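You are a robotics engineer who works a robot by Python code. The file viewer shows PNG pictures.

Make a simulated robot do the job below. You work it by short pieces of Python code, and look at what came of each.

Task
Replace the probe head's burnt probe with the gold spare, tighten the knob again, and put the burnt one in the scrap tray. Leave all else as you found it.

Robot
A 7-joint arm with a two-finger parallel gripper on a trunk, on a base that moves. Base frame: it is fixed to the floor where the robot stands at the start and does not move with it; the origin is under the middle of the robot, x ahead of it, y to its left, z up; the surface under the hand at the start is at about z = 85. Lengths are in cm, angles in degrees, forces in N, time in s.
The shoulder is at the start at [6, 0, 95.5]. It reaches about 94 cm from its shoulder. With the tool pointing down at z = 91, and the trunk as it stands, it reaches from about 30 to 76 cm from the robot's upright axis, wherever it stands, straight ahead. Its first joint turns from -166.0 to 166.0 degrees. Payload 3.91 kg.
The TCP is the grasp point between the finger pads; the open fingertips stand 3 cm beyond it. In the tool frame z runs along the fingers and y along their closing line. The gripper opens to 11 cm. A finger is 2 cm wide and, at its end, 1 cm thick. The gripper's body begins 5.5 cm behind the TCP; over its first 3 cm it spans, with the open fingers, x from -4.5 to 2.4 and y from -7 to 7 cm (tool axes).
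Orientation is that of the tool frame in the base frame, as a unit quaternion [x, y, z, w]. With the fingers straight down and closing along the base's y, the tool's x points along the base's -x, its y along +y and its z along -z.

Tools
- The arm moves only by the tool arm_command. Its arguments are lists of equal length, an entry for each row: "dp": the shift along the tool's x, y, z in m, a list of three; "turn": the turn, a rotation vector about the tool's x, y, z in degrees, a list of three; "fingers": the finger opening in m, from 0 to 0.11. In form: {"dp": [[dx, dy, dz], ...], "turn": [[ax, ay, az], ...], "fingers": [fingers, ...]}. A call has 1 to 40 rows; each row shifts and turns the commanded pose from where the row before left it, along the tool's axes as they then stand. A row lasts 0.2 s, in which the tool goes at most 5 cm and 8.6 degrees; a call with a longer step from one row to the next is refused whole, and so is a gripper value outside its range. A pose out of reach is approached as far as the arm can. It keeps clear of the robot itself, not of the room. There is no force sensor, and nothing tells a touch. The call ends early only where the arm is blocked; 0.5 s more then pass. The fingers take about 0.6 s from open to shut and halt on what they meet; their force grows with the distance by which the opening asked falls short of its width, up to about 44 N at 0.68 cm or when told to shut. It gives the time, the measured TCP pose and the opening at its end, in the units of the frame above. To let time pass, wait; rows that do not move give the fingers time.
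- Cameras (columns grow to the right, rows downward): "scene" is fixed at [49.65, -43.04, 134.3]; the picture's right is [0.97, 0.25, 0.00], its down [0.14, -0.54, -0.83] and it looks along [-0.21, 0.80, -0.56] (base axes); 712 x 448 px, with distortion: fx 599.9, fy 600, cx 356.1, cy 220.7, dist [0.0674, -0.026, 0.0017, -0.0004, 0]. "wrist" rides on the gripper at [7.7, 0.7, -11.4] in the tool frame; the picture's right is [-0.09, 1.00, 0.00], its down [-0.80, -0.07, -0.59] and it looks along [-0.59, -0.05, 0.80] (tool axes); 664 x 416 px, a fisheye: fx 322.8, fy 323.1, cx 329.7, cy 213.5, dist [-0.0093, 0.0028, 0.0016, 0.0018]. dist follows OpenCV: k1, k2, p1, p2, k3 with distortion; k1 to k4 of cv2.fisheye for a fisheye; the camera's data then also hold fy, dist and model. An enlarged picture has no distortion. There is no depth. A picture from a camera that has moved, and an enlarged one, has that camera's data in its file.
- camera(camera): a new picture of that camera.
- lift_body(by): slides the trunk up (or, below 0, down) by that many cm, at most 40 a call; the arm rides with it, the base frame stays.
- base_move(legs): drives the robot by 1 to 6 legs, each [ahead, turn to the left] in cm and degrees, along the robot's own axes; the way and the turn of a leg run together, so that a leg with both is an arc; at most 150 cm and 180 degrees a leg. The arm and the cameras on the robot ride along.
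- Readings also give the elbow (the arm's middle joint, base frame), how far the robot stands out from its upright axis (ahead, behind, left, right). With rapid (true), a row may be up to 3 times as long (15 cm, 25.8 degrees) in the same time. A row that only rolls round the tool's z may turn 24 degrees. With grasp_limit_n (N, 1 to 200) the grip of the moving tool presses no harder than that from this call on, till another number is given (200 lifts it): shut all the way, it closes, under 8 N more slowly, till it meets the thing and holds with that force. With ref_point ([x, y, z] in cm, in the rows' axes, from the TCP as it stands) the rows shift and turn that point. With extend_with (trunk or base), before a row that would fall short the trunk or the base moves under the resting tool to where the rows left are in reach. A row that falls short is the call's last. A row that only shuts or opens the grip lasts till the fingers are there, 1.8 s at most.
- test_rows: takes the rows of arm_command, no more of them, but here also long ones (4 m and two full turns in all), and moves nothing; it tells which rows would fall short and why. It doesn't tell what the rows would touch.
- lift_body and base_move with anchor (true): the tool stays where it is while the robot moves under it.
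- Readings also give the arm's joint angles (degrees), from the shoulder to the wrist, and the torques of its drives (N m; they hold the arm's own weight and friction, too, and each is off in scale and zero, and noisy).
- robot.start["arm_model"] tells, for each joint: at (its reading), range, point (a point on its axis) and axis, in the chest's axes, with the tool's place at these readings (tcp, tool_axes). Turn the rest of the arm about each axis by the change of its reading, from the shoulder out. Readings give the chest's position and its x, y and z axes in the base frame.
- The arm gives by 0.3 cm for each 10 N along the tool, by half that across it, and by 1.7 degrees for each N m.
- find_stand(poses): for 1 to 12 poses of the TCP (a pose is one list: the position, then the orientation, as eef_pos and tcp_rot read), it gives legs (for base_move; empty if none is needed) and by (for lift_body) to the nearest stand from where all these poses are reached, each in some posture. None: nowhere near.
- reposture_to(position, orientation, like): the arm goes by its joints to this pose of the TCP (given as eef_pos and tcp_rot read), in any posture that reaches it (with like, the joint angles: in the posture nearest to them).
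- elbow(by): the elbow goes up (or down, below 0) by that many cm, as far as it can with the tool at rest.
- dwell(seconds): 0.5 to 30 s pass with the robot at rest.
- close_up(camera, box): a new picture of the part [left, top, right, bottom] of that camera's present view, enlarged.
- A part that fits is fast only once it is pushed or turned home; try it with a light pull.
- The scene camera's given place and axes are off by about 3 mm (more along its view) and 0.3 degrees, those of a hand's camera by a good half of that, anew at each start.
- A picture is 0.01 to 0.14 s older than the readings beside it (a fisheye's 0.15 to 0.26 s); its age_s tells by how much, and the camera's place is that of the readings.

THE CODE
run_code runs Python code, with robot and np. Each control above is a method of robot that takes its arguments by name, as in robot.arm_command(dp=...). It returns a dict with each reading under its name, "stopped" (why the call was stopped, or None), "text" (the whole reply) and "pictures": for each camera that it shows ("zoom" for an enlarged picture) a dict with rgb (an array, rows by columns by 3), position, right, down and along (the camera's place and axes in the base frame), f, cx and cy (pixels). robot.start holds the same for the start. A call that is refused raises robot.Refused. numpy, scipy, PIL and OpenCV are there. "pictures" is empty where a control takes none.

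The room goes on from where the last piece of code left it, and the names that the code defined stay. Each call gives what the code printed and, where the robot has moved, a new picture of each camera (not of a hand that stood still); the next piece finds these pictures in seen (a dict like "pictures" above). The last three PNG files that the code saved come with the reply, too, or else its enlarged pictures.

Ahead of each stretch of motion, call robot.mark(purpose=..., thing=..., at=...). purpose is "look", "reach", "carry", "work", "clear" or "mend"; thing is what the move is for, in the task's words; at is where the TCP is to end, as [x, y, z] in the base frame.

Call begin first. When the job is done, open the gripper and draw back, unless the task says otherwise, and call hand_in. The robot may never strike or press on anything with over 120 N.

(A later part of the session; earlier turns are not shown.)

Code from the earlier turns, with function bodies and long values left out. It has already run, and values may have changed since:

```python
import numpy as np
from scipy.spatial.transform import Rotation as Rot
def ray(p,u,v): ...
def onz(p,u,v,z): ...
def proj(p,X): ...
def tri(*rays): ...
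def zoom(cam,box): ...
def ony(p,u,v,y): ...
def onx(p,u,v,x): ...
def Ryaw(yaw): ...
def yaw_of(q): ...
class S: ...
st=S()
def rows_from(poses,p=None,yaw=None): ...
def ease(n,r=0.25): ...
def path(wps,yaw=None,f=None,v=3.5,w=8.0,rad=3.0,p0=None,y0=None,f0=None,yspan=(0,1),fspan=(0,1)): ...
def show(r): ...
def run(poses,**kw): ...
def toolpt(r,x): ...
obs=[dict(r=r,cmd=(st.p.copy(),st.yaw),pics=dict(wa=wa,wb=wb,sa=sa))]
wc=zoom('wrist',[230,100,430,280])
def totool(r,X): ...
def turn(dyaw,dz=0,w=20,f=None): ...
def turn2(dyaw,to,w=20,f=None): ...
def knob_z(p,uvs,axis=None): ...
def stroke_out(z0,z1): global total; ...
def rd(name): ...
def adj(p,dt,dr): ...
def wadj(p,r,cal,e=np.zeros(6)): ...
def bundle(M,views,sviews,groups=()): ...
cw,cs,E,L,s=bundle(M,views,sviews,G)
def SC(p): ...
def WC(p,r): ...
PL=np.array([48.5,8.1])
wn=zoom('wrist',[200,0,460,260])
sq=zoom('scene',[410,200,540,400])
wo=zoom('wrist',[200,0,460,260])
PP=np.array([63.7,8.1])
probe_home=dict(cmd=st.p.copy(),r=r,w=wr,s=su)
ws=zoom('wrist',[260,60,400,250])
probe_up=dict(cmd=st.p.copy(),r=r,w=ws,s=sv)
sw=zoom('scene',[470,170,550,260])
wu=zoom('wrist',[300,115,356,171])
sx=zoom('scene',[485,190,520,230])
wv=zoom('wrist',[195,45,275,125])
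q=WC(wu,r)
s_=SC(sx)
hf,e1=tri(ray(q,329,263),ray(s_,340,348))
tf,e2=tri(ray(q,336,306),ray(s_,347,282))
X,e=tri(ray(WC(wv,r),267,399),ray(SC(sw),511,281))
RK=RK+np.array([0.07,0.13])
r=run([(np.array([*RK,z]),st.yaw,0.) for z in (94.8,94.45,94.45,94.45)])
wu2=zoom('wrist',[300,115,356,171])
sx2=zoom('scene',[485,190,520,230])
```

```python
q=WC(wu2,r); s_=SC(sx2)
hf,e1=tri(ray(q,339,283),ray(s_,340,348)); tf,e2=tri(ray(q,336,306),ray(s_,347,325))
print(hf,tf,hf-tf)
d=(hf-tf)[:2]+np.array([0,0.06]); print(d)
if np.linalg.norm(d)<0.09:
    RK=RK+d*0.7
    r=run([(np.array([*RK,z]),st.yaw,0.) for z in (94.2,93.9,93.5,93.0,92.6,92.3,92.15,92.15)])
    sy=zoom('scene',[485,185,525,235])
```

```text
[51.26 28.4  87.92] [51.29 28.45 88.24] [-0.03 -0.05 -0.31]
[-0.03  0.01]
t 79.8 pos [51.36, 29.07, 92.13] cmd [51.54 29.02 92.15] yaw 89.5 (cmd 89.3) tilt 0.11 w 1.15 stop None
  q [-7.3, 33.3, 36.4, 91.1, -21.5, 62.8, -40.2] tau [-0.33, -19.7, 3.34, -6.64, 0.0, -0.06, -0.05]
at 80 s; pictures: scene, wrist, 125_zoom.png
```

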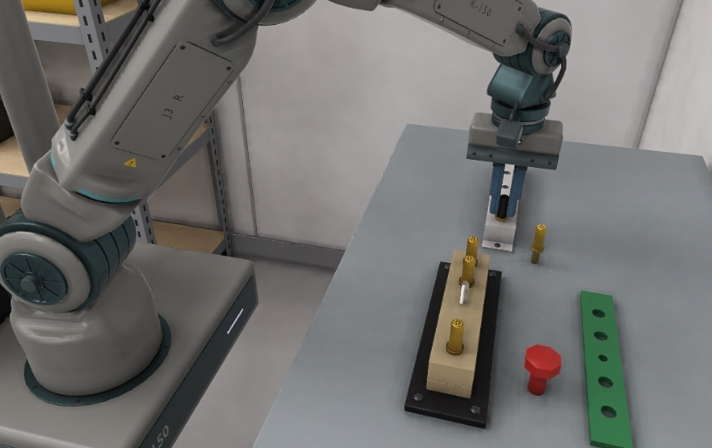

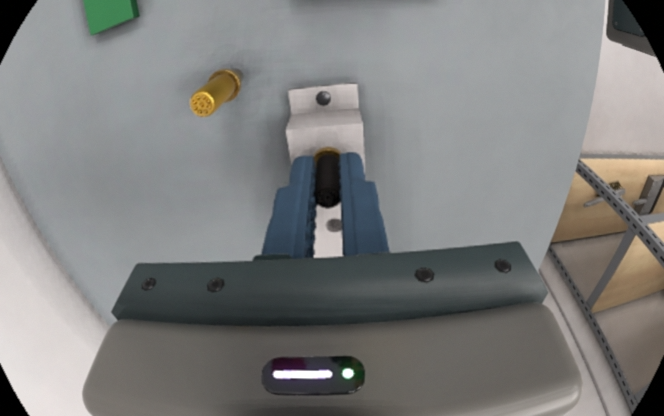

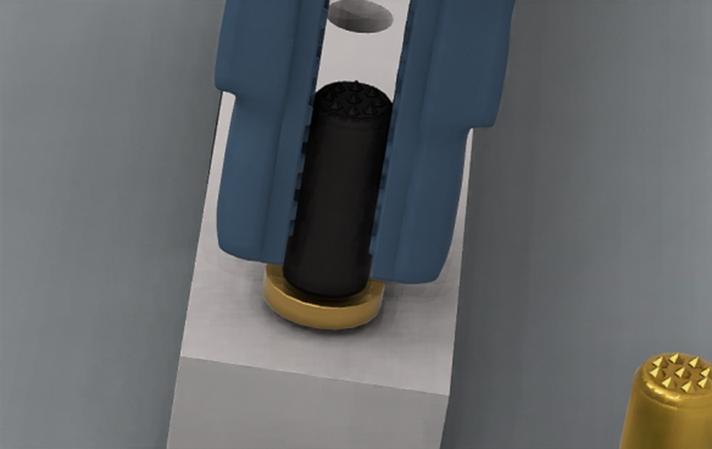

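```python
rack_set=dict(cmd=st.p.copy(),r=r)
robot.mark(purpose='clear',thing='burnt probe',at=[*RK,96])
r=run([(st.p.copy(),st.yaw,3.0)])
SP=np.array([56.48,24.17])
robot.mark(purpose='reach',thing='gold spare probe',at=[*SP,91.25])
ps=path([[*RK,96.8],[*SP,96.8],[*SP,94.4]],v=2.2,rad=1.8); ps+=[ps[-1]]*2
r=run(ps)
ww=zoom('wrist',[280,100,380,200]); sz=zoom('scene',[510,195,570,270])
```

```text
t 80.4 pos [51.37, 29.08, 92.12] cmd [51.54 29.02 92.15] yaw 89.5 (cmd 89.3) tilt 0.11 w 3.04 stop None
  q [-7.3, 33.3, 36.4, 91.1, -21.5, 62.8, -40.1] tau [-0.15, -19.45, 3.36, -6.77, 0.02, 0.03, -0.06]
t 82.6 pos [56.15, 24.09, 94.51] cmd [56.48 24.17 94.4 ] yaw 89.3 (cmd 89.3) tilt 0.11 w 3.04 stop None
  q [-2.3, 34.4, 35.5, 84.4, -20.8, 67.9, -48.5] tau [-0.82, -19.63, 3.15, -7.12, -0.06, -0.05, -0.02]
at 83 s; pictures: scene, wrist, 129_zoom.png, 130_zoom.png
```

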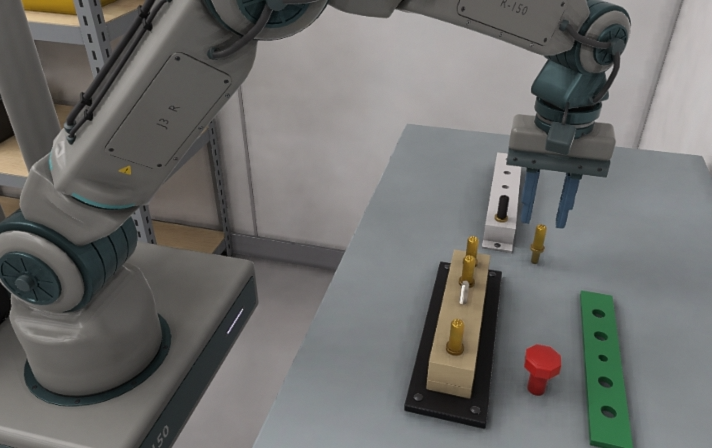

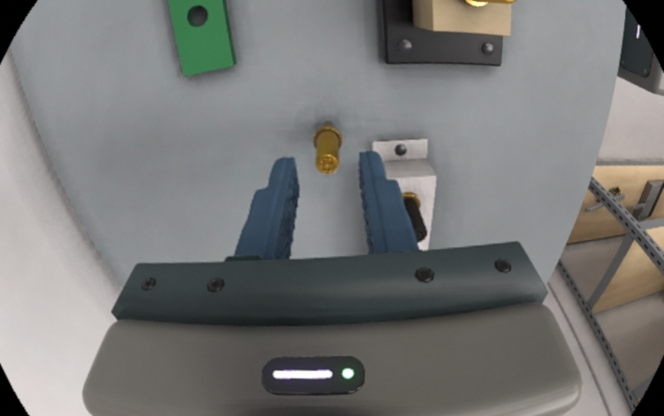

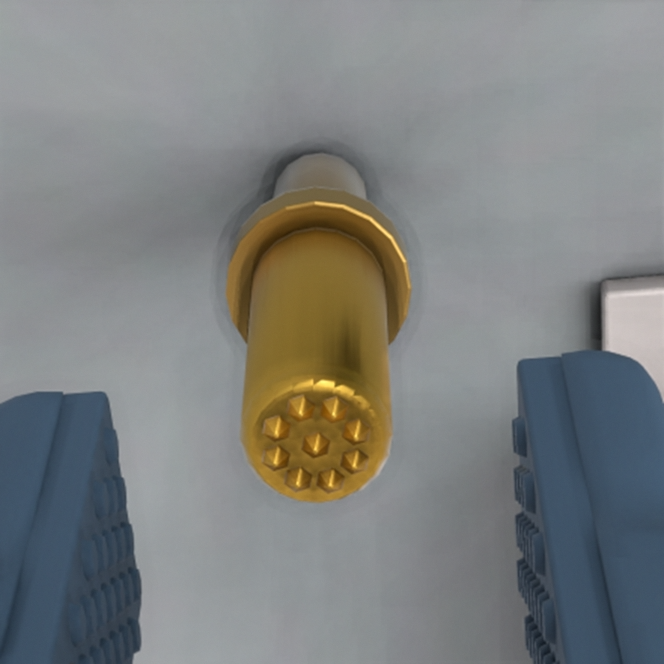

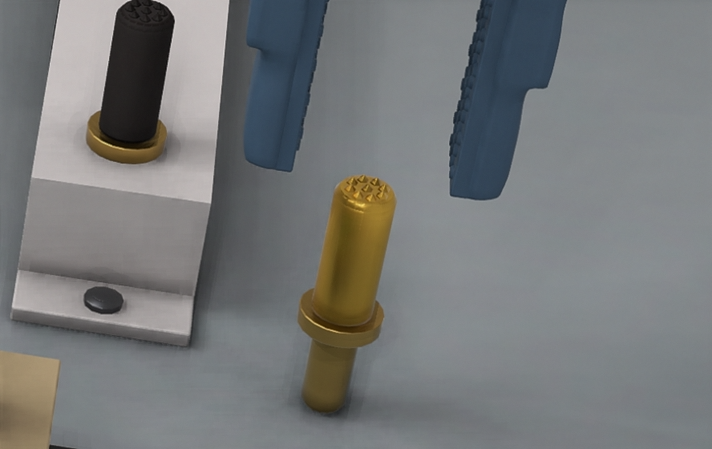

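```python
q=WC(ww,r)
X,e=tri(ray(q,315.5,444),ray(SC(sz),365,188)); print(X,e,totool(r,X),totool(r,onz(q,315.5,444,X[2])))
print('collar',totool(r,onz(q,319,290,87.45)),'foot',totool(r,onz(q,320,198,85.0)))
```

```text
[56.32 24.24 90.67] [0.05838923040525164, 0.058389230405236345] [-0.15 -0.17  3.84] [-0.15 -0.23  3.84]
collar [-0.18 -0.23  7.06] foot [-0.21 -0.25  9.51]
at 83 s; pictures: none, as the robot has not moved
```

```python
zt=r['eef_pos'][2]-2.95
print([totool(r,onz(q,*uv,zt)) for uv in [(105,392),(518,360)]])
print({a:b for a,b in ww.items() if a!='rgb'})
print([ony(SC(sz),*uv,23.1) for uv in [(292,170),(451,196)]], ony(SC(sz),365,188,24.22))
print(proj(q,[toolpt(r,[0,0,z]) for z in (3.84,7.06,9.5)]))
print(r['tcp_rot'])
```

```text
[array([ 0.9 , -1.77,  2.95]), array([0.9 , 1.43, 2.95])]
{'position': array([ 55.59,  16.57, 105.99]), 'right': array([-1. ,  0.1,  0. ]), 'down': array([0.08, 0.8 , 0.59]), 'along': array([ 0.06,  0.59, -0.81]), 'f': 2022.1, 'cx': 329.6, 'cy': 748.8, 'age_s': 0.247}
[array([54.63, 23.1 , 91.6 ]), array([57.87, 23.1 , 91.51])] [56.26 24.22 90.68]
[[341.77 425.81]
 [341.53 270.09]
 [341.39 177.2 ]]
[-0.703, 0.712, 0.0, -0.001]
at 83 s; pictures: none, as the robot has not moved
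```

```python
np.set_printoptions(precision=3,suppress=True)
pairs=[(o['pics'][k],o['r'],o['cmd'][0]) for o in obs for k in o['pics'] if k in('wa','wc','wf','wk','wl2','wm','wo','wp')]
pairs+=[(probe_home['w'],probe_home['r'],probe_home['cmd']),(probe_up['w'],probe_up['r'],probe_up['cmd']),(ww,r,st.p)]
offs=[];axs=[]
for p,rr,c_ in pairs:
    Rt=Rot.from_quat(rr['tcp_rot']); offs.append(totool(rr,p['position'])); axs.append(Rt.inv().apply(np.array([p['right'],p['down'],p['along']])))
off=np.mean(offs,0); AX=np.mean(axs,0); u_,_,vt=np.linalg.svd(AX); AX=u_@vt
print(off,np.std(offs,0),AX)
def implied(p):
    Rm=np.array([p['right'],p['down'],p['along']]).T@AX
    Rt=Rot.from_matrix(Rm); return np.array(p['position'])-Rt.apply(off),Rt
for p,rr,c_ in pairs:
    t,Rt=implied(p); print(t-c_,np.array(rr['eef_pos'])-c_, '%.2f'%yaw_of(Rt.as_quat()))
```

```text
[  7.613   0.676 -11.49 ] [0.046 0.122 0.101] [[-0.088  0.996 -0.001]
 [-0.801 -0.071 -0.594]
 [-0.592 -0.052  0.805]]
[-0.195  0.07  -0.149] [-0.14 -0.04 -0.02] -150.26
[ 0.009 -0.064  0.086] [ 0.   -0.09  0.01] -157.55
[-0.266  0.056 -0.031] [-0.14  0.07 -0.08] -135.06
[-0.14   0.076  0.022] [-0.16 -0.04  0.11] -179.90
[-0.164  0.064 -0.02 ] [-0.21  0.01  0.15] 90.28
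[-0.368  0.021  0.081] [-0.28  0.06 -0.01] 89.45
[-0.324  0.039  0.122] [-0.2   0.08 -0.01] 89.36
[-0.252 -0.153  0.006] [-0.04 -0.09 -0.05] 89.30
[-0.169 -0.205 -0.022] [-0.07 -0.21  0.06] 89.30
[-0.207 -0.087  0.142] [-0.15 -0.06  0.05] 89.35
[-0.136 -0.019  0.084] [-0.33 -0.08  0.11] 89.41
at 83 s; pictures: none, as the robot has not moved
```

```python
tcorr=np.zeros(3)
def TC(p):
    q=dict(p); Rr=Rot.from_rotvec(np.radians(cw[3:])); q['position']=off+cw[:3]+tcorr
    q['right'],q['down'],q['along']=Rr.apply(AX); return q
F=np.array([onz(TC(wc),*uv,2.95) for uv in [(160,243),(181,346),(486,217),(484,320)]]);print(F,F.mean(0))
F2=np.array([onz(TC(ww),*uv,2.95) for uv in [(105,392),(518,360)]]);print(F2,F2.mean(0))
print('held top',onz(TC(ws),324,496,0.55),'held tail front',onz(TC(wu),336,306,6.3))
tcorr[1]=-(F.mean(0)[1]+F2.mean(0)[1])/2
print(tcorr)
print('spare',onz(TC(ww),315.5,444,3.82),onz(TC(ww),319,290,7.04),onz(TC(ww),320,198,9.5))
```

```text
[[ 0.96  -2.553  2.95 ]
 [-0.989 -2.564  2.95 ]
 [ 0.962  2.617  2.95 ]
 [-0.917  2.593  2.95 ]] [0.004 0.024 2.95 ]
[[ 0.958 -1.576  2.95 ]
 [ 0.951  1.631  2.95 ]] [0.954 0.028 2.95 ]
held top [-0.031  0.004  0.55 ] held tail front [0.343 0.045 6.3  ]
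[ 0.    -0.026  0.   ]
spare [-0.091 -0.062  3.82 ] [-0.128 -0.058  7.04 ] [-0.16  -0.067  9.5  ]
at 83 s; pictures: none, as the robot has not moved
```

```python
SP=np.array([56.55,24.23])
ps=path([[*SP,91.25]],f=2.4,v=1.3); ps+=[ps[-1]]
r=run(ps)
wx=zoom('wrist',[280,115,380,215])
```

```text
t 83.6 pos [56.51, 24.16, 91.34] cmd [56.55 24.23 91.25] yaw 89.3 (cmd 89.3) tilt 0.16 w 2.34 stop None
  q [-1.8, 36.8, 36.2, 86.9, -23.3, 64.0, -46.5] tau [-0.79, -20.09, 3.47, -6.73, 0.01, 0.06, -0.13]
at 84 s; pictures: scene, wrist, 133_zoom.png
```

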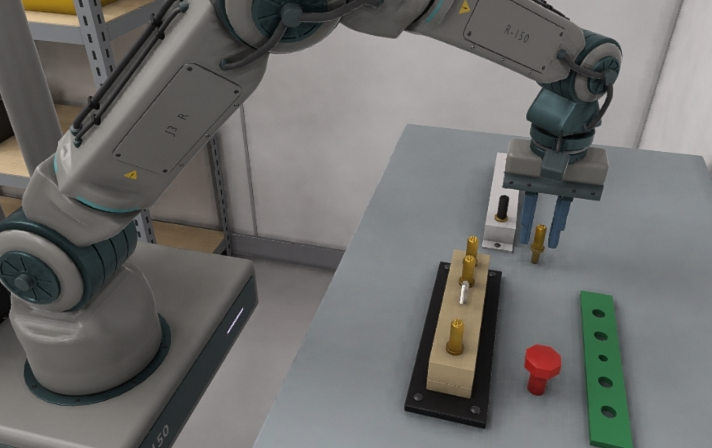

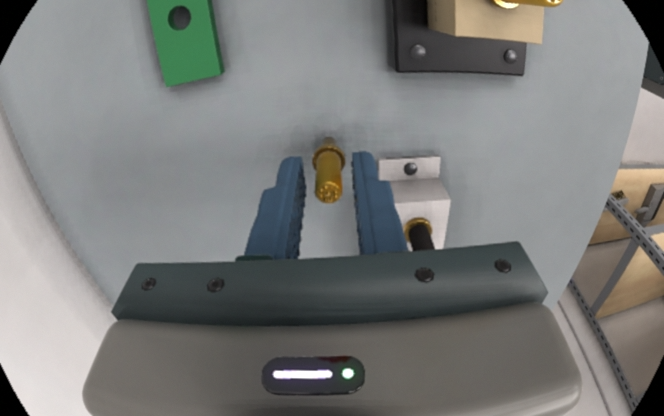

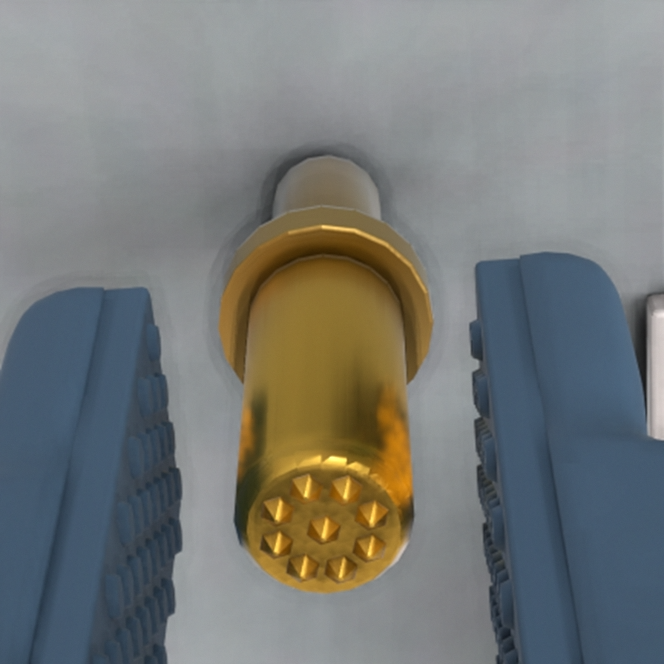

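```python
print(onz(TC(wx),323.5,529,0.65),onz(TC(wx),326,330,3.87))
SP=SP-np.array([0.03,0.0])
p_=np.array([*SP,91.25])
r=run([(p_,st.yaw,1.7),(p_,st.yaw,1.3),(p_,st.yaw,0.),(p_,st.yaw,0.)])
assert 1.0<r['gripper_width']<1.4
B=np.array([48.42,4.66])
robot.mark(purpose='carry',thing='gold spare probe',at=[*B,94.0])
ps=path([[*SP,101.3],[*B,101.8],[*B,97.2]],v=3.5,rad=3.5); ps+=[ps[-1]]*2
r=run(ps)
wy=zoom('wrist',[300,115,356,171]); s1=zoom('scene',[440,280,480,330]); wz=zoom('wrist',[260,60,400,250])
```

```text
[0.142 0.041 0.65 ] [0.002 0.032 3.87 ]
t 85.0 pos [56.39, 24.35, 91.42] cmd [56.52 24.23 91.25] yaw 89.3 (cmd 89.3) tilt 0.26 w 1.15 stop None
  q [-1.9, 36.9, 36.1, 86.7, -23.3, 64.2, -46.4] tau [-0.34, -20.39, 3.64, -6.78, 0.04, -0.06, -0.04]
t 88.1 pos [48.38, 4.74, 97.19] cmd [48.42  4.66 97.2 ] yaw 89.3 (cmd 89.3) tilt 0.16 w 1.15 stop None
  q [24.9, 12.3, 35.8, 110.2, -8.5, 60.2, -74.9] tau [-0.11, -13.19, 1.4, -7.14, 0.07, 0.01, -0.06]
at 88 s; pictures: scene, wrist, 137_zoom.png, 138_zoom.png, 139_zoom.png
```

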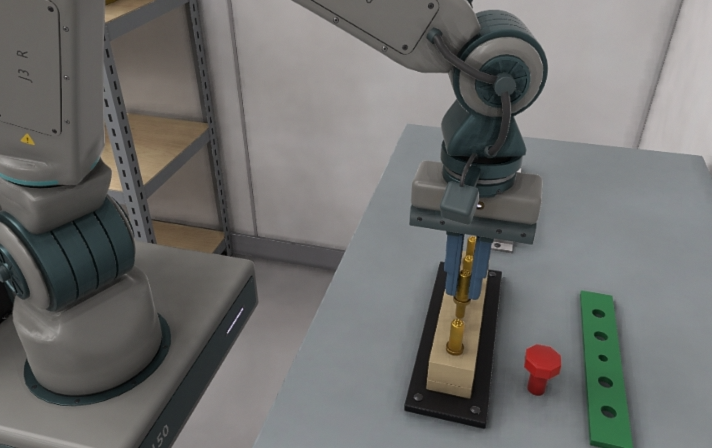

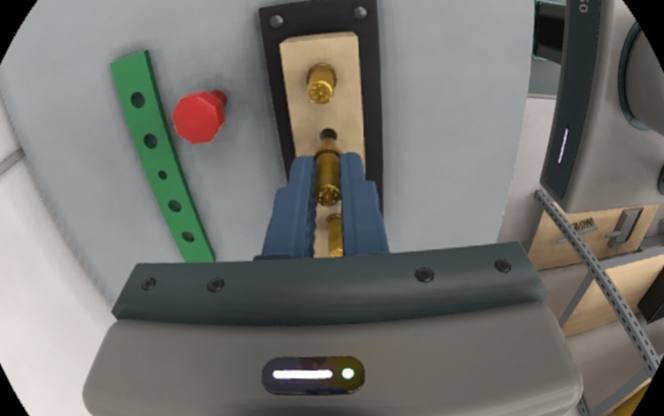

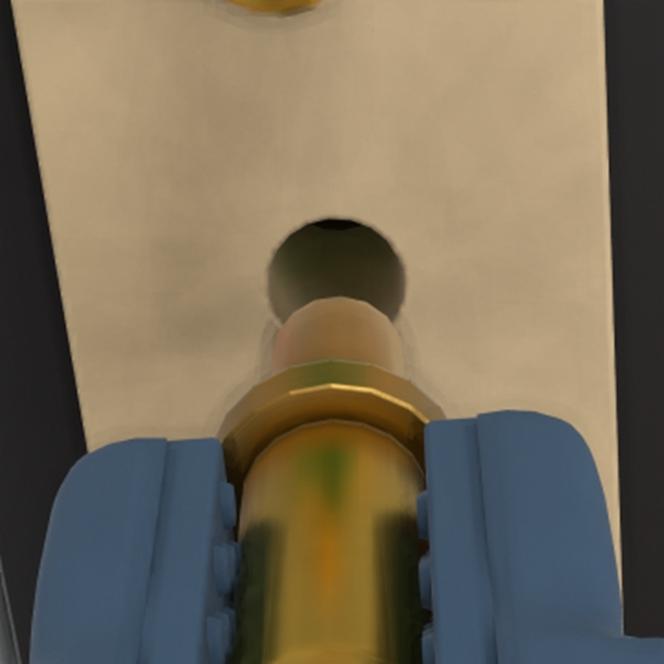

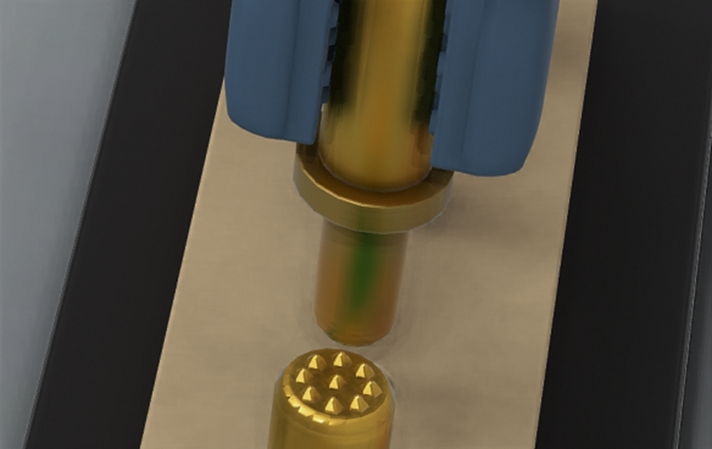

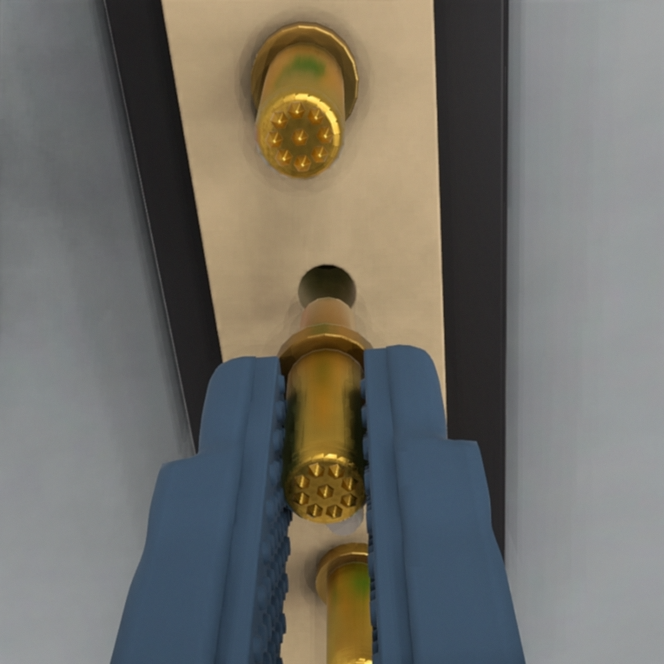

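```python
q=TC(wy)
print('rack ref',onz(TC(wu),329,263,7.32),onz(TC(wu),336,306,6.32),'| 2nd',onz(TC(wu2),339,283,6.63),onz(TC(wu2),336,306,6.32))
tf,e=tri(ray(WC(wy,r),337,297),ray(SC(s1),350,346)); print('tail front',tf,e)
h=onz(q,337,218,7.28); t=onz(q,337,297,6.36); print(h,t,h-t)
print('hole sides',onz(q,267,279,7.28),onz(q,406,273,7.28))
dtool=(h-t)[:2]-np.array([0.06,0.0])
d=Ryaw(st.yaw).apply([*dtool,0])[:2]; print(d)
B=B+d
r=run([(np.array([*B,z]),st.yaw,0.) for z in (96.85,96.55,96.55,96.55)])
wy2=zoom('wrist',[300,115,356,171]); s2=zoom('scene',[440,280,480,330])
```

```text
rack ref [ 0.27  -0.048  7.32 ] [0.334 0.019 6.32 ] | 2nd [0.385 0.044 6.63 ] [0.334 0.019 6.32 ]
tail front [48.216  4.148 91.079] [0.00972102422255702, 0.00972102422255472]
[0.647 0.049 7.28 ] [0.388 0.031 6.36 ] [0.259 0.018 0.92 ]
hole sides [ 0.197 -0.547  7.28 ] [0.151 0.552 7.28 ]
[-0.021 -0.198]
t 89.0 pos [48.19, 4.6, 96.59] cmd [48.399  4.462 96.55 ] yaw 89.3 (cmd 89.3) tilt 0.16 w 1.15 stop None
  q [24.9, 12.6, 35.6, 111.0, -8.7, 59.1, -74.8] tau [-0.19, -13.23, 1.45, -7.2, 0.11, 0.09, -0.09]
at 89 s; pictures: scene, wrist, 142_zoom.png, 143_zoom.png
```

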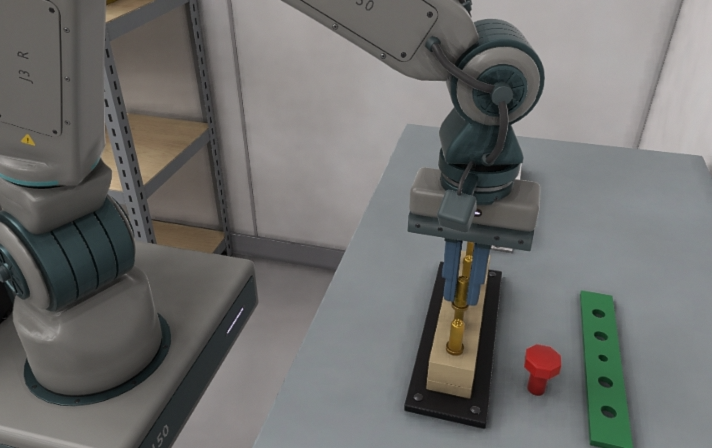

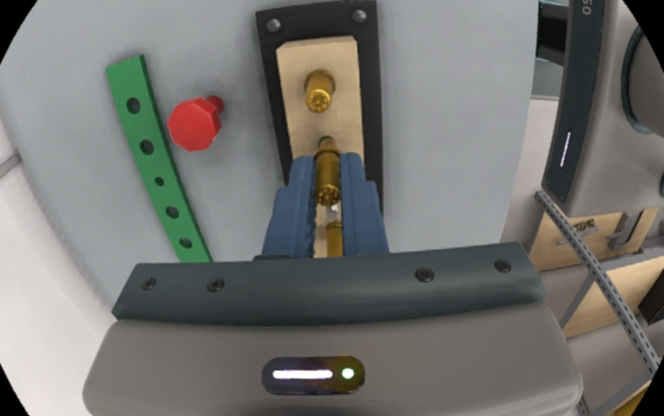

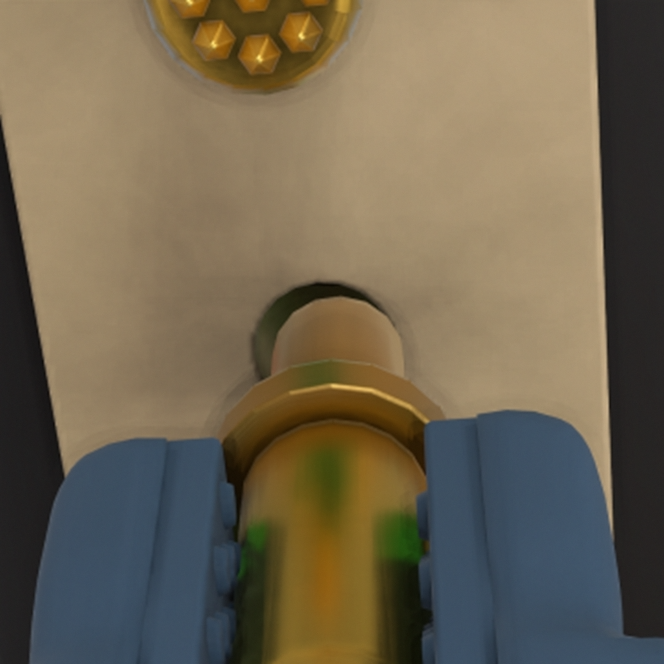

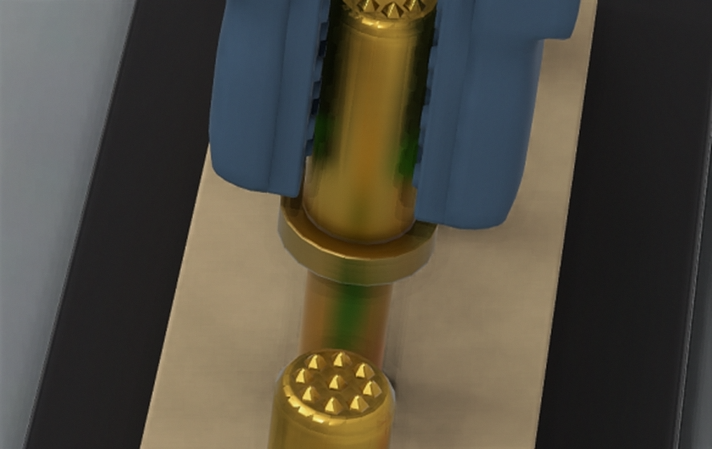

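```python
q=TC(wy2)
h=onz(q,323,282,6.65); t=onz(q,337,297,6.32); print(h,t,h-t)
dtool=(h-t)[:2]-np.array([0.06,0.0]); d=Ryaw(st.yaw).apply([*dtool,0])[:2]; print(d)
B=B+d*np.array([1,0.8])
r=run([(np.array([*B,z]),st.yaw,0.) for z in (96.4,96.4,96.4)])
wy3=zoom('wrist',[300,115,356,171])
```

```text
[ 0.396 -0.078  6.65 ] [0.405 0.033 6.32 ] [-0.01 -0.11  0.33]
[0.111 0.068]
t 89.7 pos [48.33, 4.59, 96.41] cmd [48.51   4.516 96.4  ] yaw 89.3 (cmd 89.3) tilt 0.16 w 1.15 stop None
  q [24.8, 12.8, 35.5, 110.9, -8.9, 59.0, -74.6] tau [-0.94, -12.38, 1.4, -7.1, -0.08, -0.1, 0.0]
at 90 s; pictures: scene, wrist, 146_zoom.png
```

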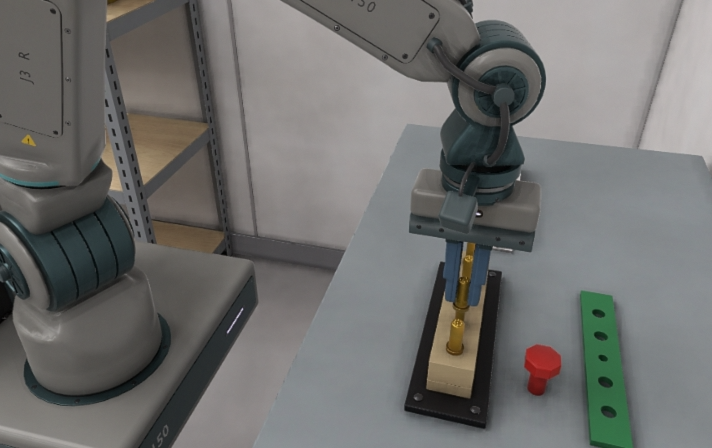

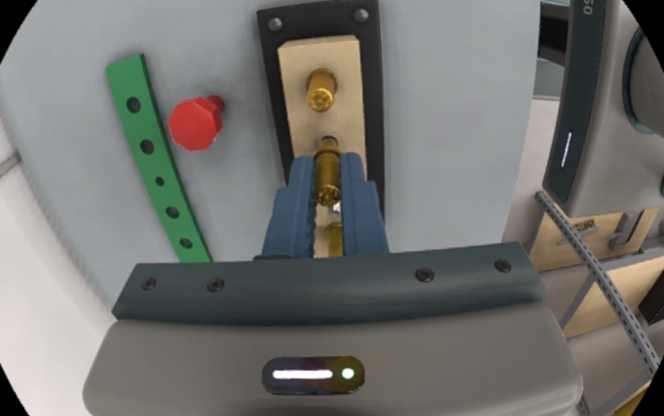

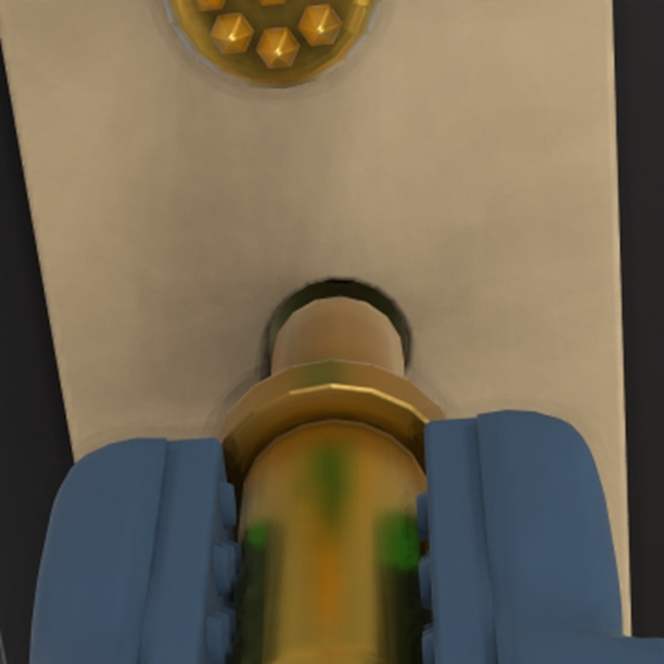

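```python
robot.mark(purpose='work',thing='gold spare probe',at=[*B,93.8])
r=run([(np.array([*B,z]),st.yaw,0.) for z in (96.15,95.85,95.4,94.9,94.5,94.2,93.95,93.75,93.75)])
s3=zoom('scene',[425,265,505,345]); w3=zoom('wrist',[260,60,400,250])
```

```text
t 91.6 pos [48.41, 4.7, 94.1] cmd [48.51   4.516 93.75 ] yaw 89.4 (cmd 89.3) tilt 0.16 w 1.15 stop None
  q [24.1, 14.9, 35.0, 112.9, -10.2, 55.3, -73.5] tau [0.36, -9.6, -0.22, -4.85, -0.64, -0.31, -0.02]
at 92 s; pictures: scene, wrist, 149_zoom.png, 150_zoom.png
```

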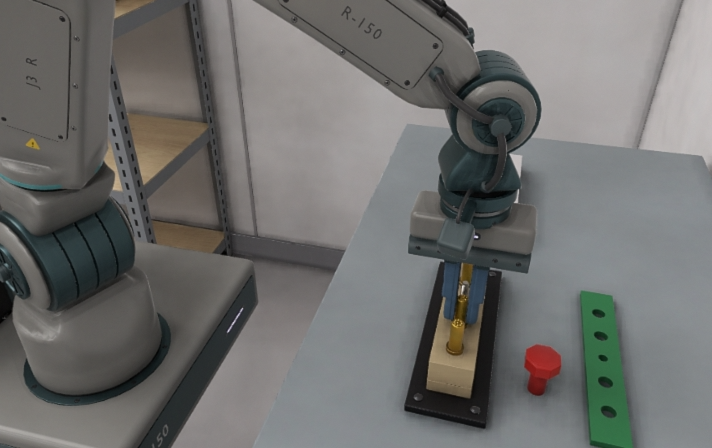

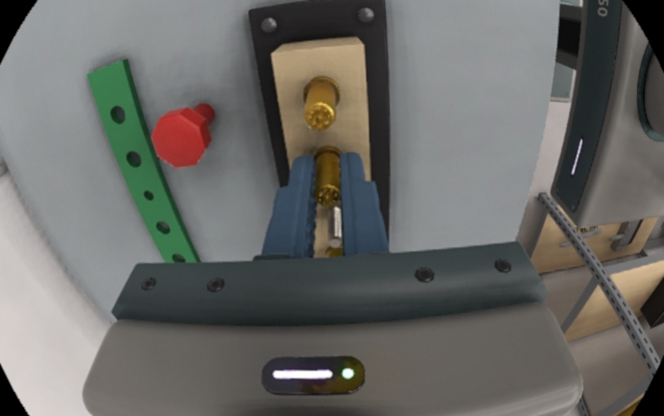

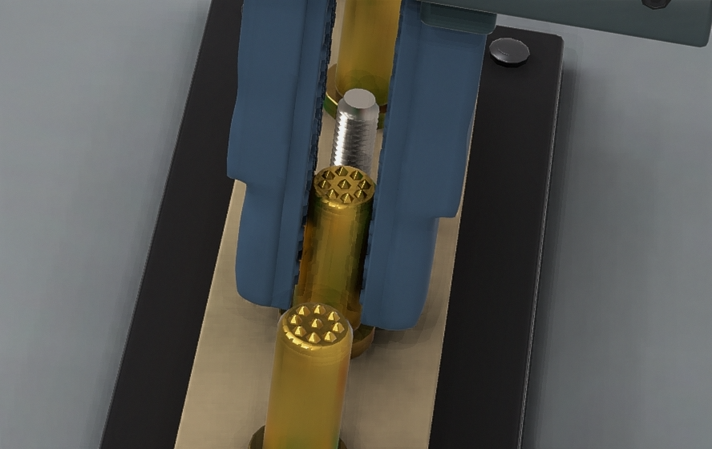

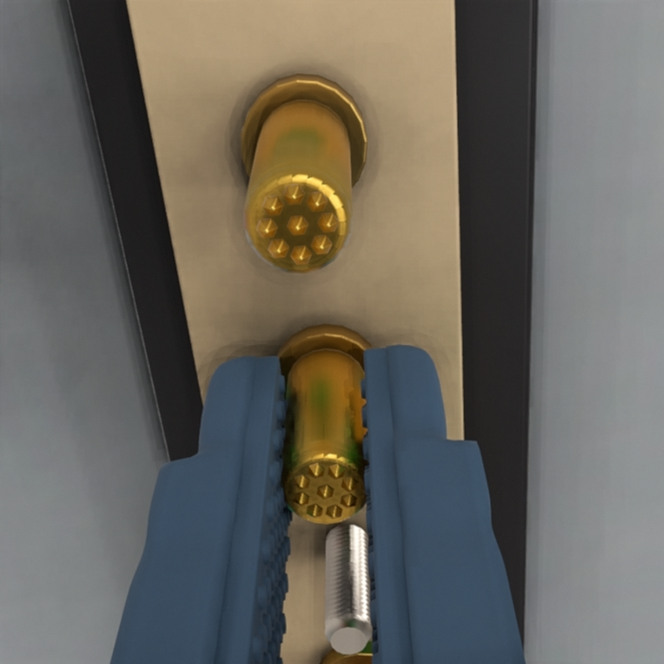

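```python
robot.mark(purpose='clear',thing='gold spare probe',at=[*B,98])
p_=np.array([*B,94.05])
r=run([(p_,st.yaw,0.),(p_,st.yaw,2.8)])
robot.mark(purpose='reach',thing='retaining plate',at=[*PP,87.95])
ps=path([[*B,99.5],[*PP,98.5],[*PP,89.5]],f=4.8,v=3.2,rad=3.5,fspan=(0.2,0.6))
ps+=[(np.array([*PP,z]),st.yaw,4.8) for z in (88.7,88.2,87.95,87.95,87.95)]
r=run(ps)
w4=zoom('wrist',[200,0,460,260]); s4=zoom('scene',[420,225,510,365])
```

```text
t 92.3 pos [48.38, 4.43, 94.15] cmd [48.51   4.516 94.05 ] yaw 89.4 (cmd 89.3) tilt 0.16 w 2.86 stop None
  q [24.2, 14.8, 34.9, 112.9, -10.2, 55.3, -73.6] tau [-0.7, -13.26, 1.54, -6.45, -0.07, -0.06, 0.0]
t 95.6 pos [63.48, 8.12, 88.06] cmd [63.7   8.1  87.95] yaw 89.4 (cmd 89.3) tilt 0.16 w 4.85 stop None
  q [11.7, 41.1, 31.0, 83.4, -22.5, 61.9, -65.5] tau [-0.13, -22.73, 3.48, -6.33, 0.0, -0.05, -0.04]
at 96 s; pictures: scene, wrist, 154_zoom.png, 155_zoom.png
```

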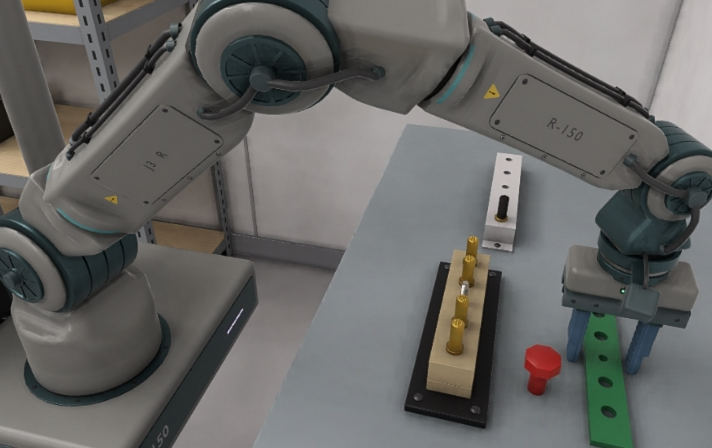

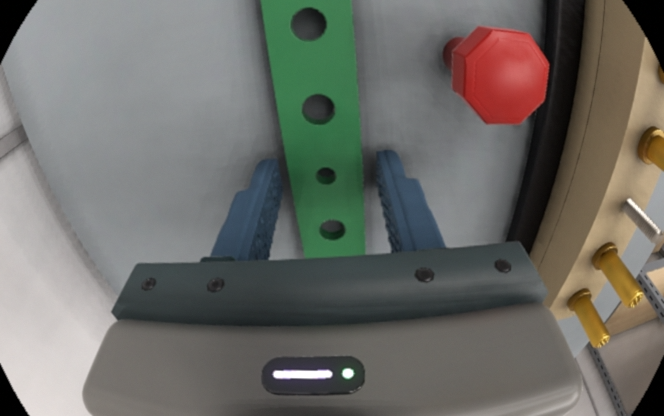

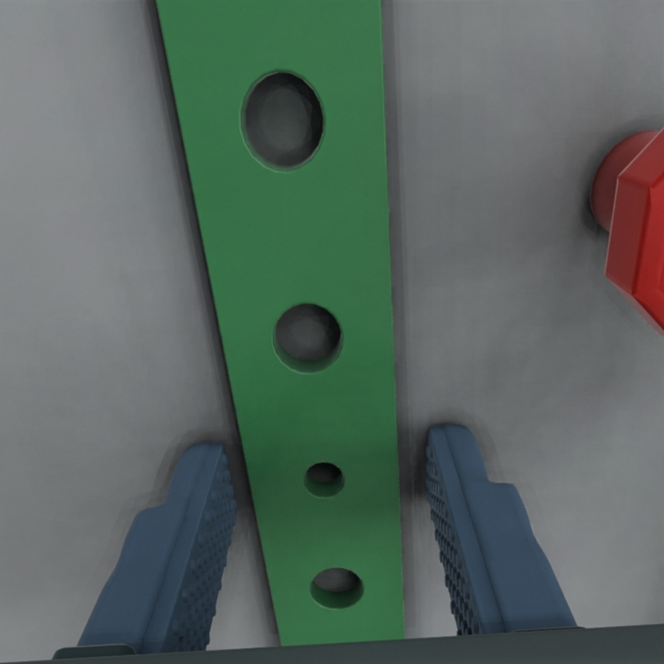

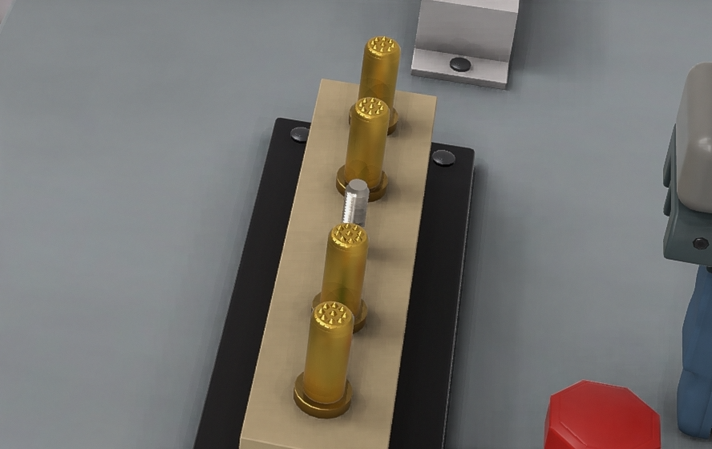

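```python
p_=np.array([PP[0]+0.08,PP[1],87.95])
r=run([(p_,st.yaw,4.0),(p_,st.yaw,0.),(p_,st.yaw,0.)])
assert 3.4<r['gripper_width']<3.7
robot.mark(purpose='carry',thing='retaining plate',at=[*PL,93.35])
ps=path([[*p_[:2],99.3],[*PL,99.3],[*PL,97.1]],v=2.8,rad=3.0); ps+=[ps[-1]]*2
r=run(ps)
w5=zoom('wrist',[200,0,460,260]); s5=zoom('scene',[410,200,540,400]); w6=zoom('wrist',[275,0,355,80])
```

```text
t 96.8 pos [63.58, 8.28, 88.05] cmd [63.78  8.1  87.95] yaw 89.4 (cmd 89.3) tilt 0.16 w 3.55 stop None
  q [11.6, 41.2, 31.0, 83.2, -22.5, 62.0, -65.5] tau [-0.23, -22.26, 3.41, -6.54, 0.01, 0.06, -0.06]
t 99.9 pos [48.31, 8.11, 97.08] cmd [48.5  8.1 97.1] yaw 89.4 (cmd 89.3) tilt 0.16 w 3.57 stop None
  q [20.7, 13.4, 36.3, 109.2, -9.0, 60.4, -69.9] tau [-0.37, -13.74, 1.64, -7.03, 0.09, -0.1, -0.05]
at 100 s; pictures: scene, wrist, 159_zoom.png, 160_zoom.png, 161_zoom.png
```

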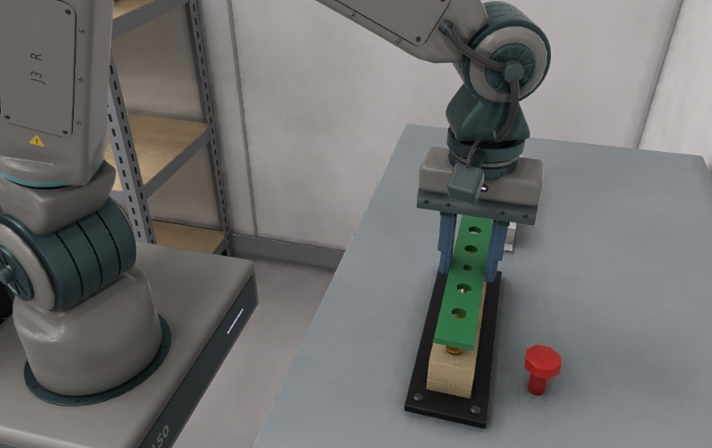

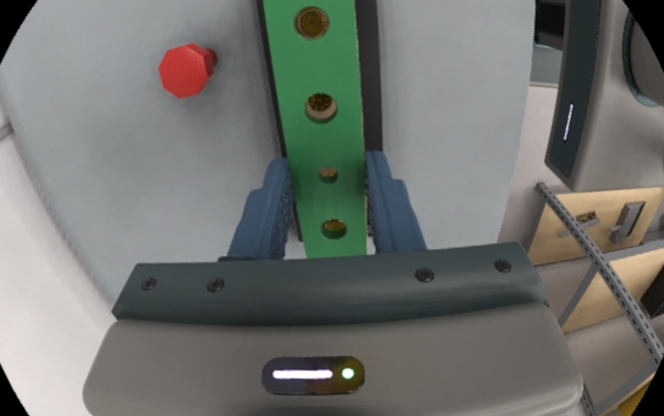

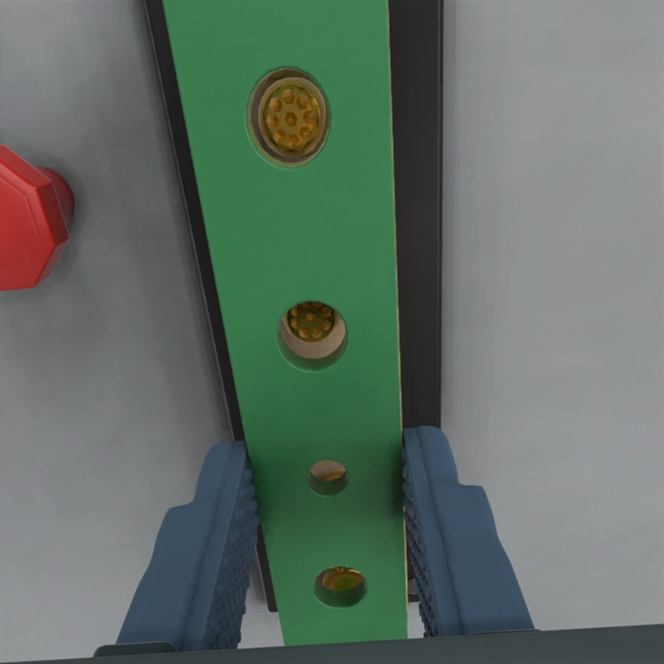

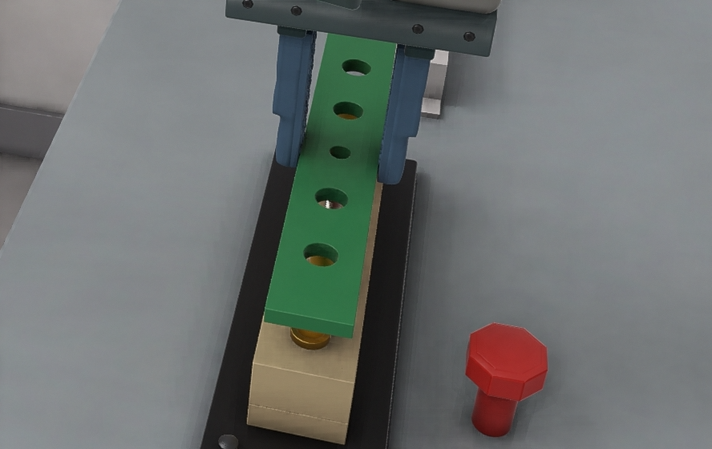

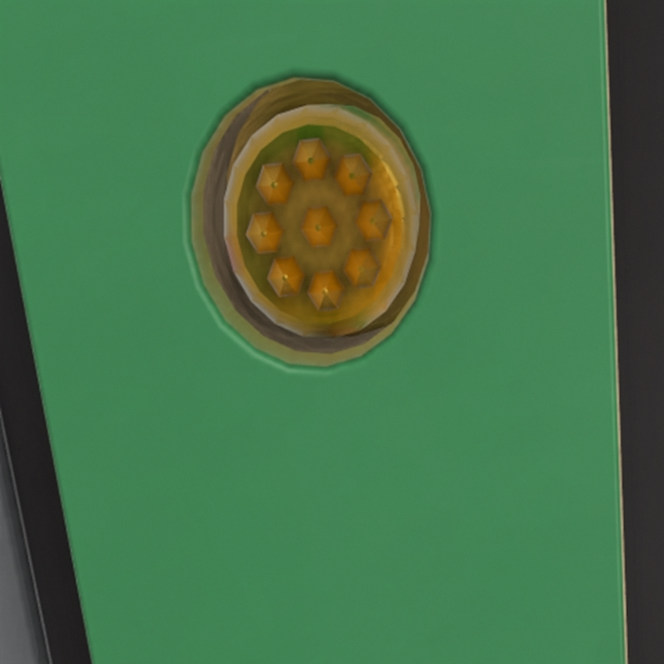

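```python
h1=onz(TC(w6),310,221,2.45); p1=onz(TC(w6),319,227,3.55); print(h1,p1,p1-h1)
h2=onz(TC(w5),312.5,336,2.45); p2=onz(TC(w5),311,317,3.55); print(h2,p2,p2-h2)
print('holes at pick',onz(TC(wo),289,124,2.4),onz(TC(wo),312.5,340,2.4),onz(TC(wo),328.5,481,2.4),onz(TC(wo),341,589,2.4))
print('holes now',onz(TC(w5),288,117,2.45),onz(TC(w5),328,477,2.45),onz(TC(w5),340.5,586,2.45))
print('probes at pick',onz(TC(wn),278,136,-0.17),onz(TC(wn),308,384,-0.17))
for p,z,uvs in [(sq,95.6,[(322,237),(333,181),(341,135),(349,94),(357,51)]),(s5,94.7,[(320.5,254),(331.5,198),(340,152),(348,110),(356,68)])]:
    print(np.array([onz(SC(p),*uv,z)[:2] for uv in uvs]).T)
print(np.array([onz(SC(s4),*uv,93.5)[:2] for uv in [(333,314),(348,234),(372,106),(383,45)]]).T)
```

```text
[ 7.356 -0.047  2.45 ] [ 7.277 -0.061  3.55 ] [-0.079 -0.013  1.1  ]
[ 3.5   -0.014  2.45 ] [ 3.576 -0.068  3.55 ] [ 0.076 -0.054  1.1  ]
holes at pick [ 7.261 -0.034  2.4  ] [ 3.433 -0.019  2.4  ] [-0.005  0.01   2.4  ] [-3.414  0.046  2.4  ]
holes now [ 7.363 -0.042  2.45 ] [0.079 0.005 2.45 ] [-3.348  0.038  2.45 ]
probes at pick [ 7.247 -0.055 -0.17 ] [ 3.488 -0.029 -0.17 ]
[[48.175 48.212 48.199 48.227 48.241]
 [ 1.046  4.863  8.305 11.66  15.495]]
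[[48.205 48.246 48.258 48.282 48.309]
 [ 0.98   4.767  8.182 11.583 15.288]]
[[48.216 48.238 48.279 48.286]
 [ 0.88   4.628 11.5   15.225]]
at 100 s; pictures: none, as the robot has not moved
```

```python
PL2=np.array([48.54,8.1])
r=run([(np.array([*PL2,z]),st.yaw,0.) for z in (96.8,96.5,96.2,95.9,95.6,95.3,95.0)])
if r['eef_pos'][2]<95.25:
    r=run([(np.array([*PL2,z]),st.yaw,0.) for z in (94.5,94.0,93.6,93.35,93.2,93.2)])
w7=zoom('wrist',[200,0,460,260]); s7=zoom('scene',[410,280,510,410])
```

```text
t 101.6 pos [48.41, 8.1, 95.29] cmd [48.54  8.1  95.  ] yaw 89.4 (cmd 89.3) tilt 0.16 w 3.57 stop None
  q [20.0, 15.0, 35.9, 110.8, -10.3, 57.5, -68.8] tau [-0.4, -13.43, 1.57, -7.01, 0.01, -0.08, -0.08]
at 102 s; pictures: scene, wrist, 164_zoom.png, 165_zoom.png
```

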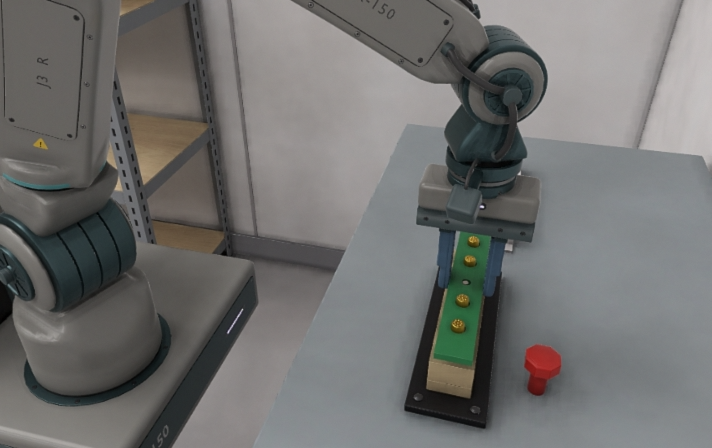

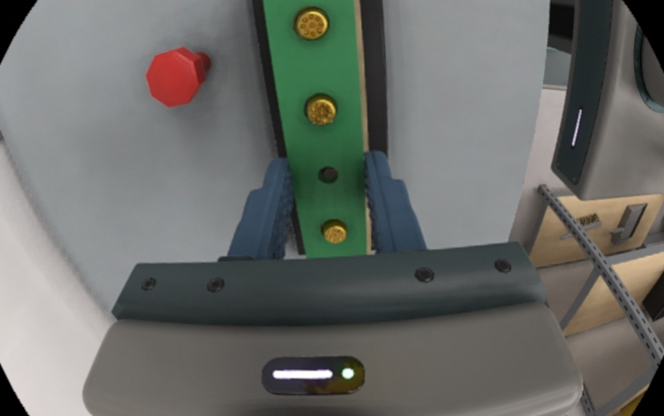

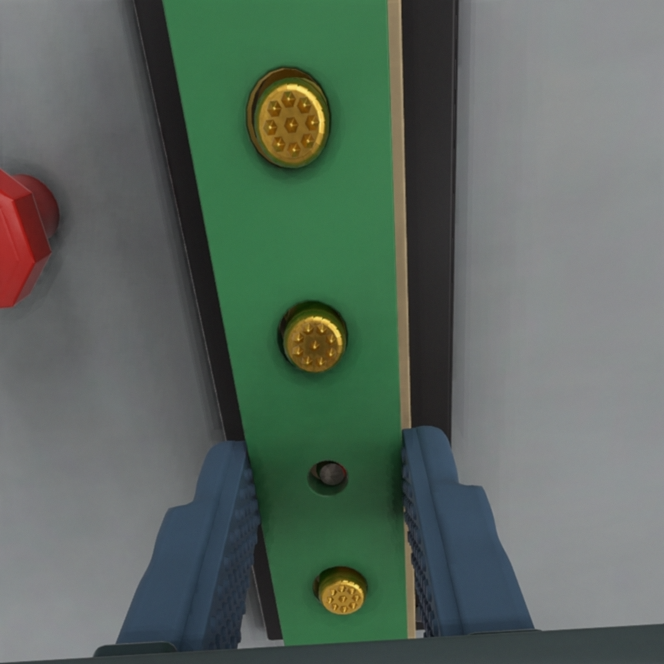

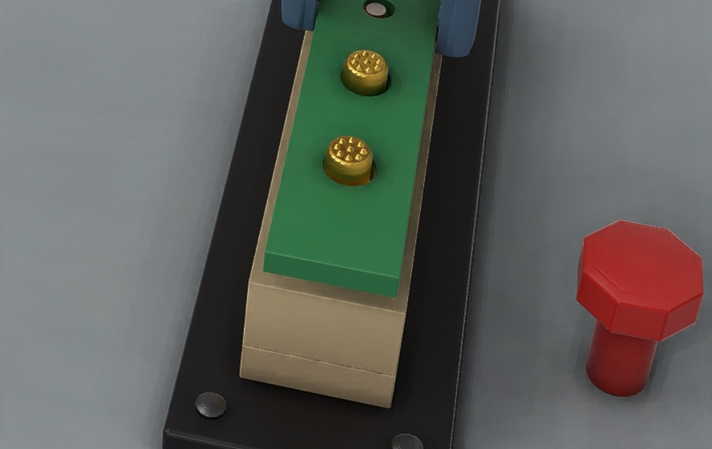

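```python
PL2=np.array([48.51,8.12])
r=run([(np.array([*PL2,z]),st.yaw,0.) for z in (94.5,94.0,93.6,93.35,93.2,93.2)])
w7=zoom('wrist',[200,0,460,260]); s7=zoom('scene',[410,300,510,410])
```

```text
t 102.9 pos [48.44, 8.17, 93.38] cmd [48.51  8.12 93.2 ] yaw 89.4 (cmd 89.3) tilt 0.16 w 3.57 stop None
  q [21.2, 16.8, 37.6, 112.3, -12.4, 55.0, -66.9] tau [0.19, -12.45, 1.89, -5.75, 0.23, -0.12, -0.17]
at 103 s; pictures: scene, wrist, 168_zoom.png, 169_zoom.png
```

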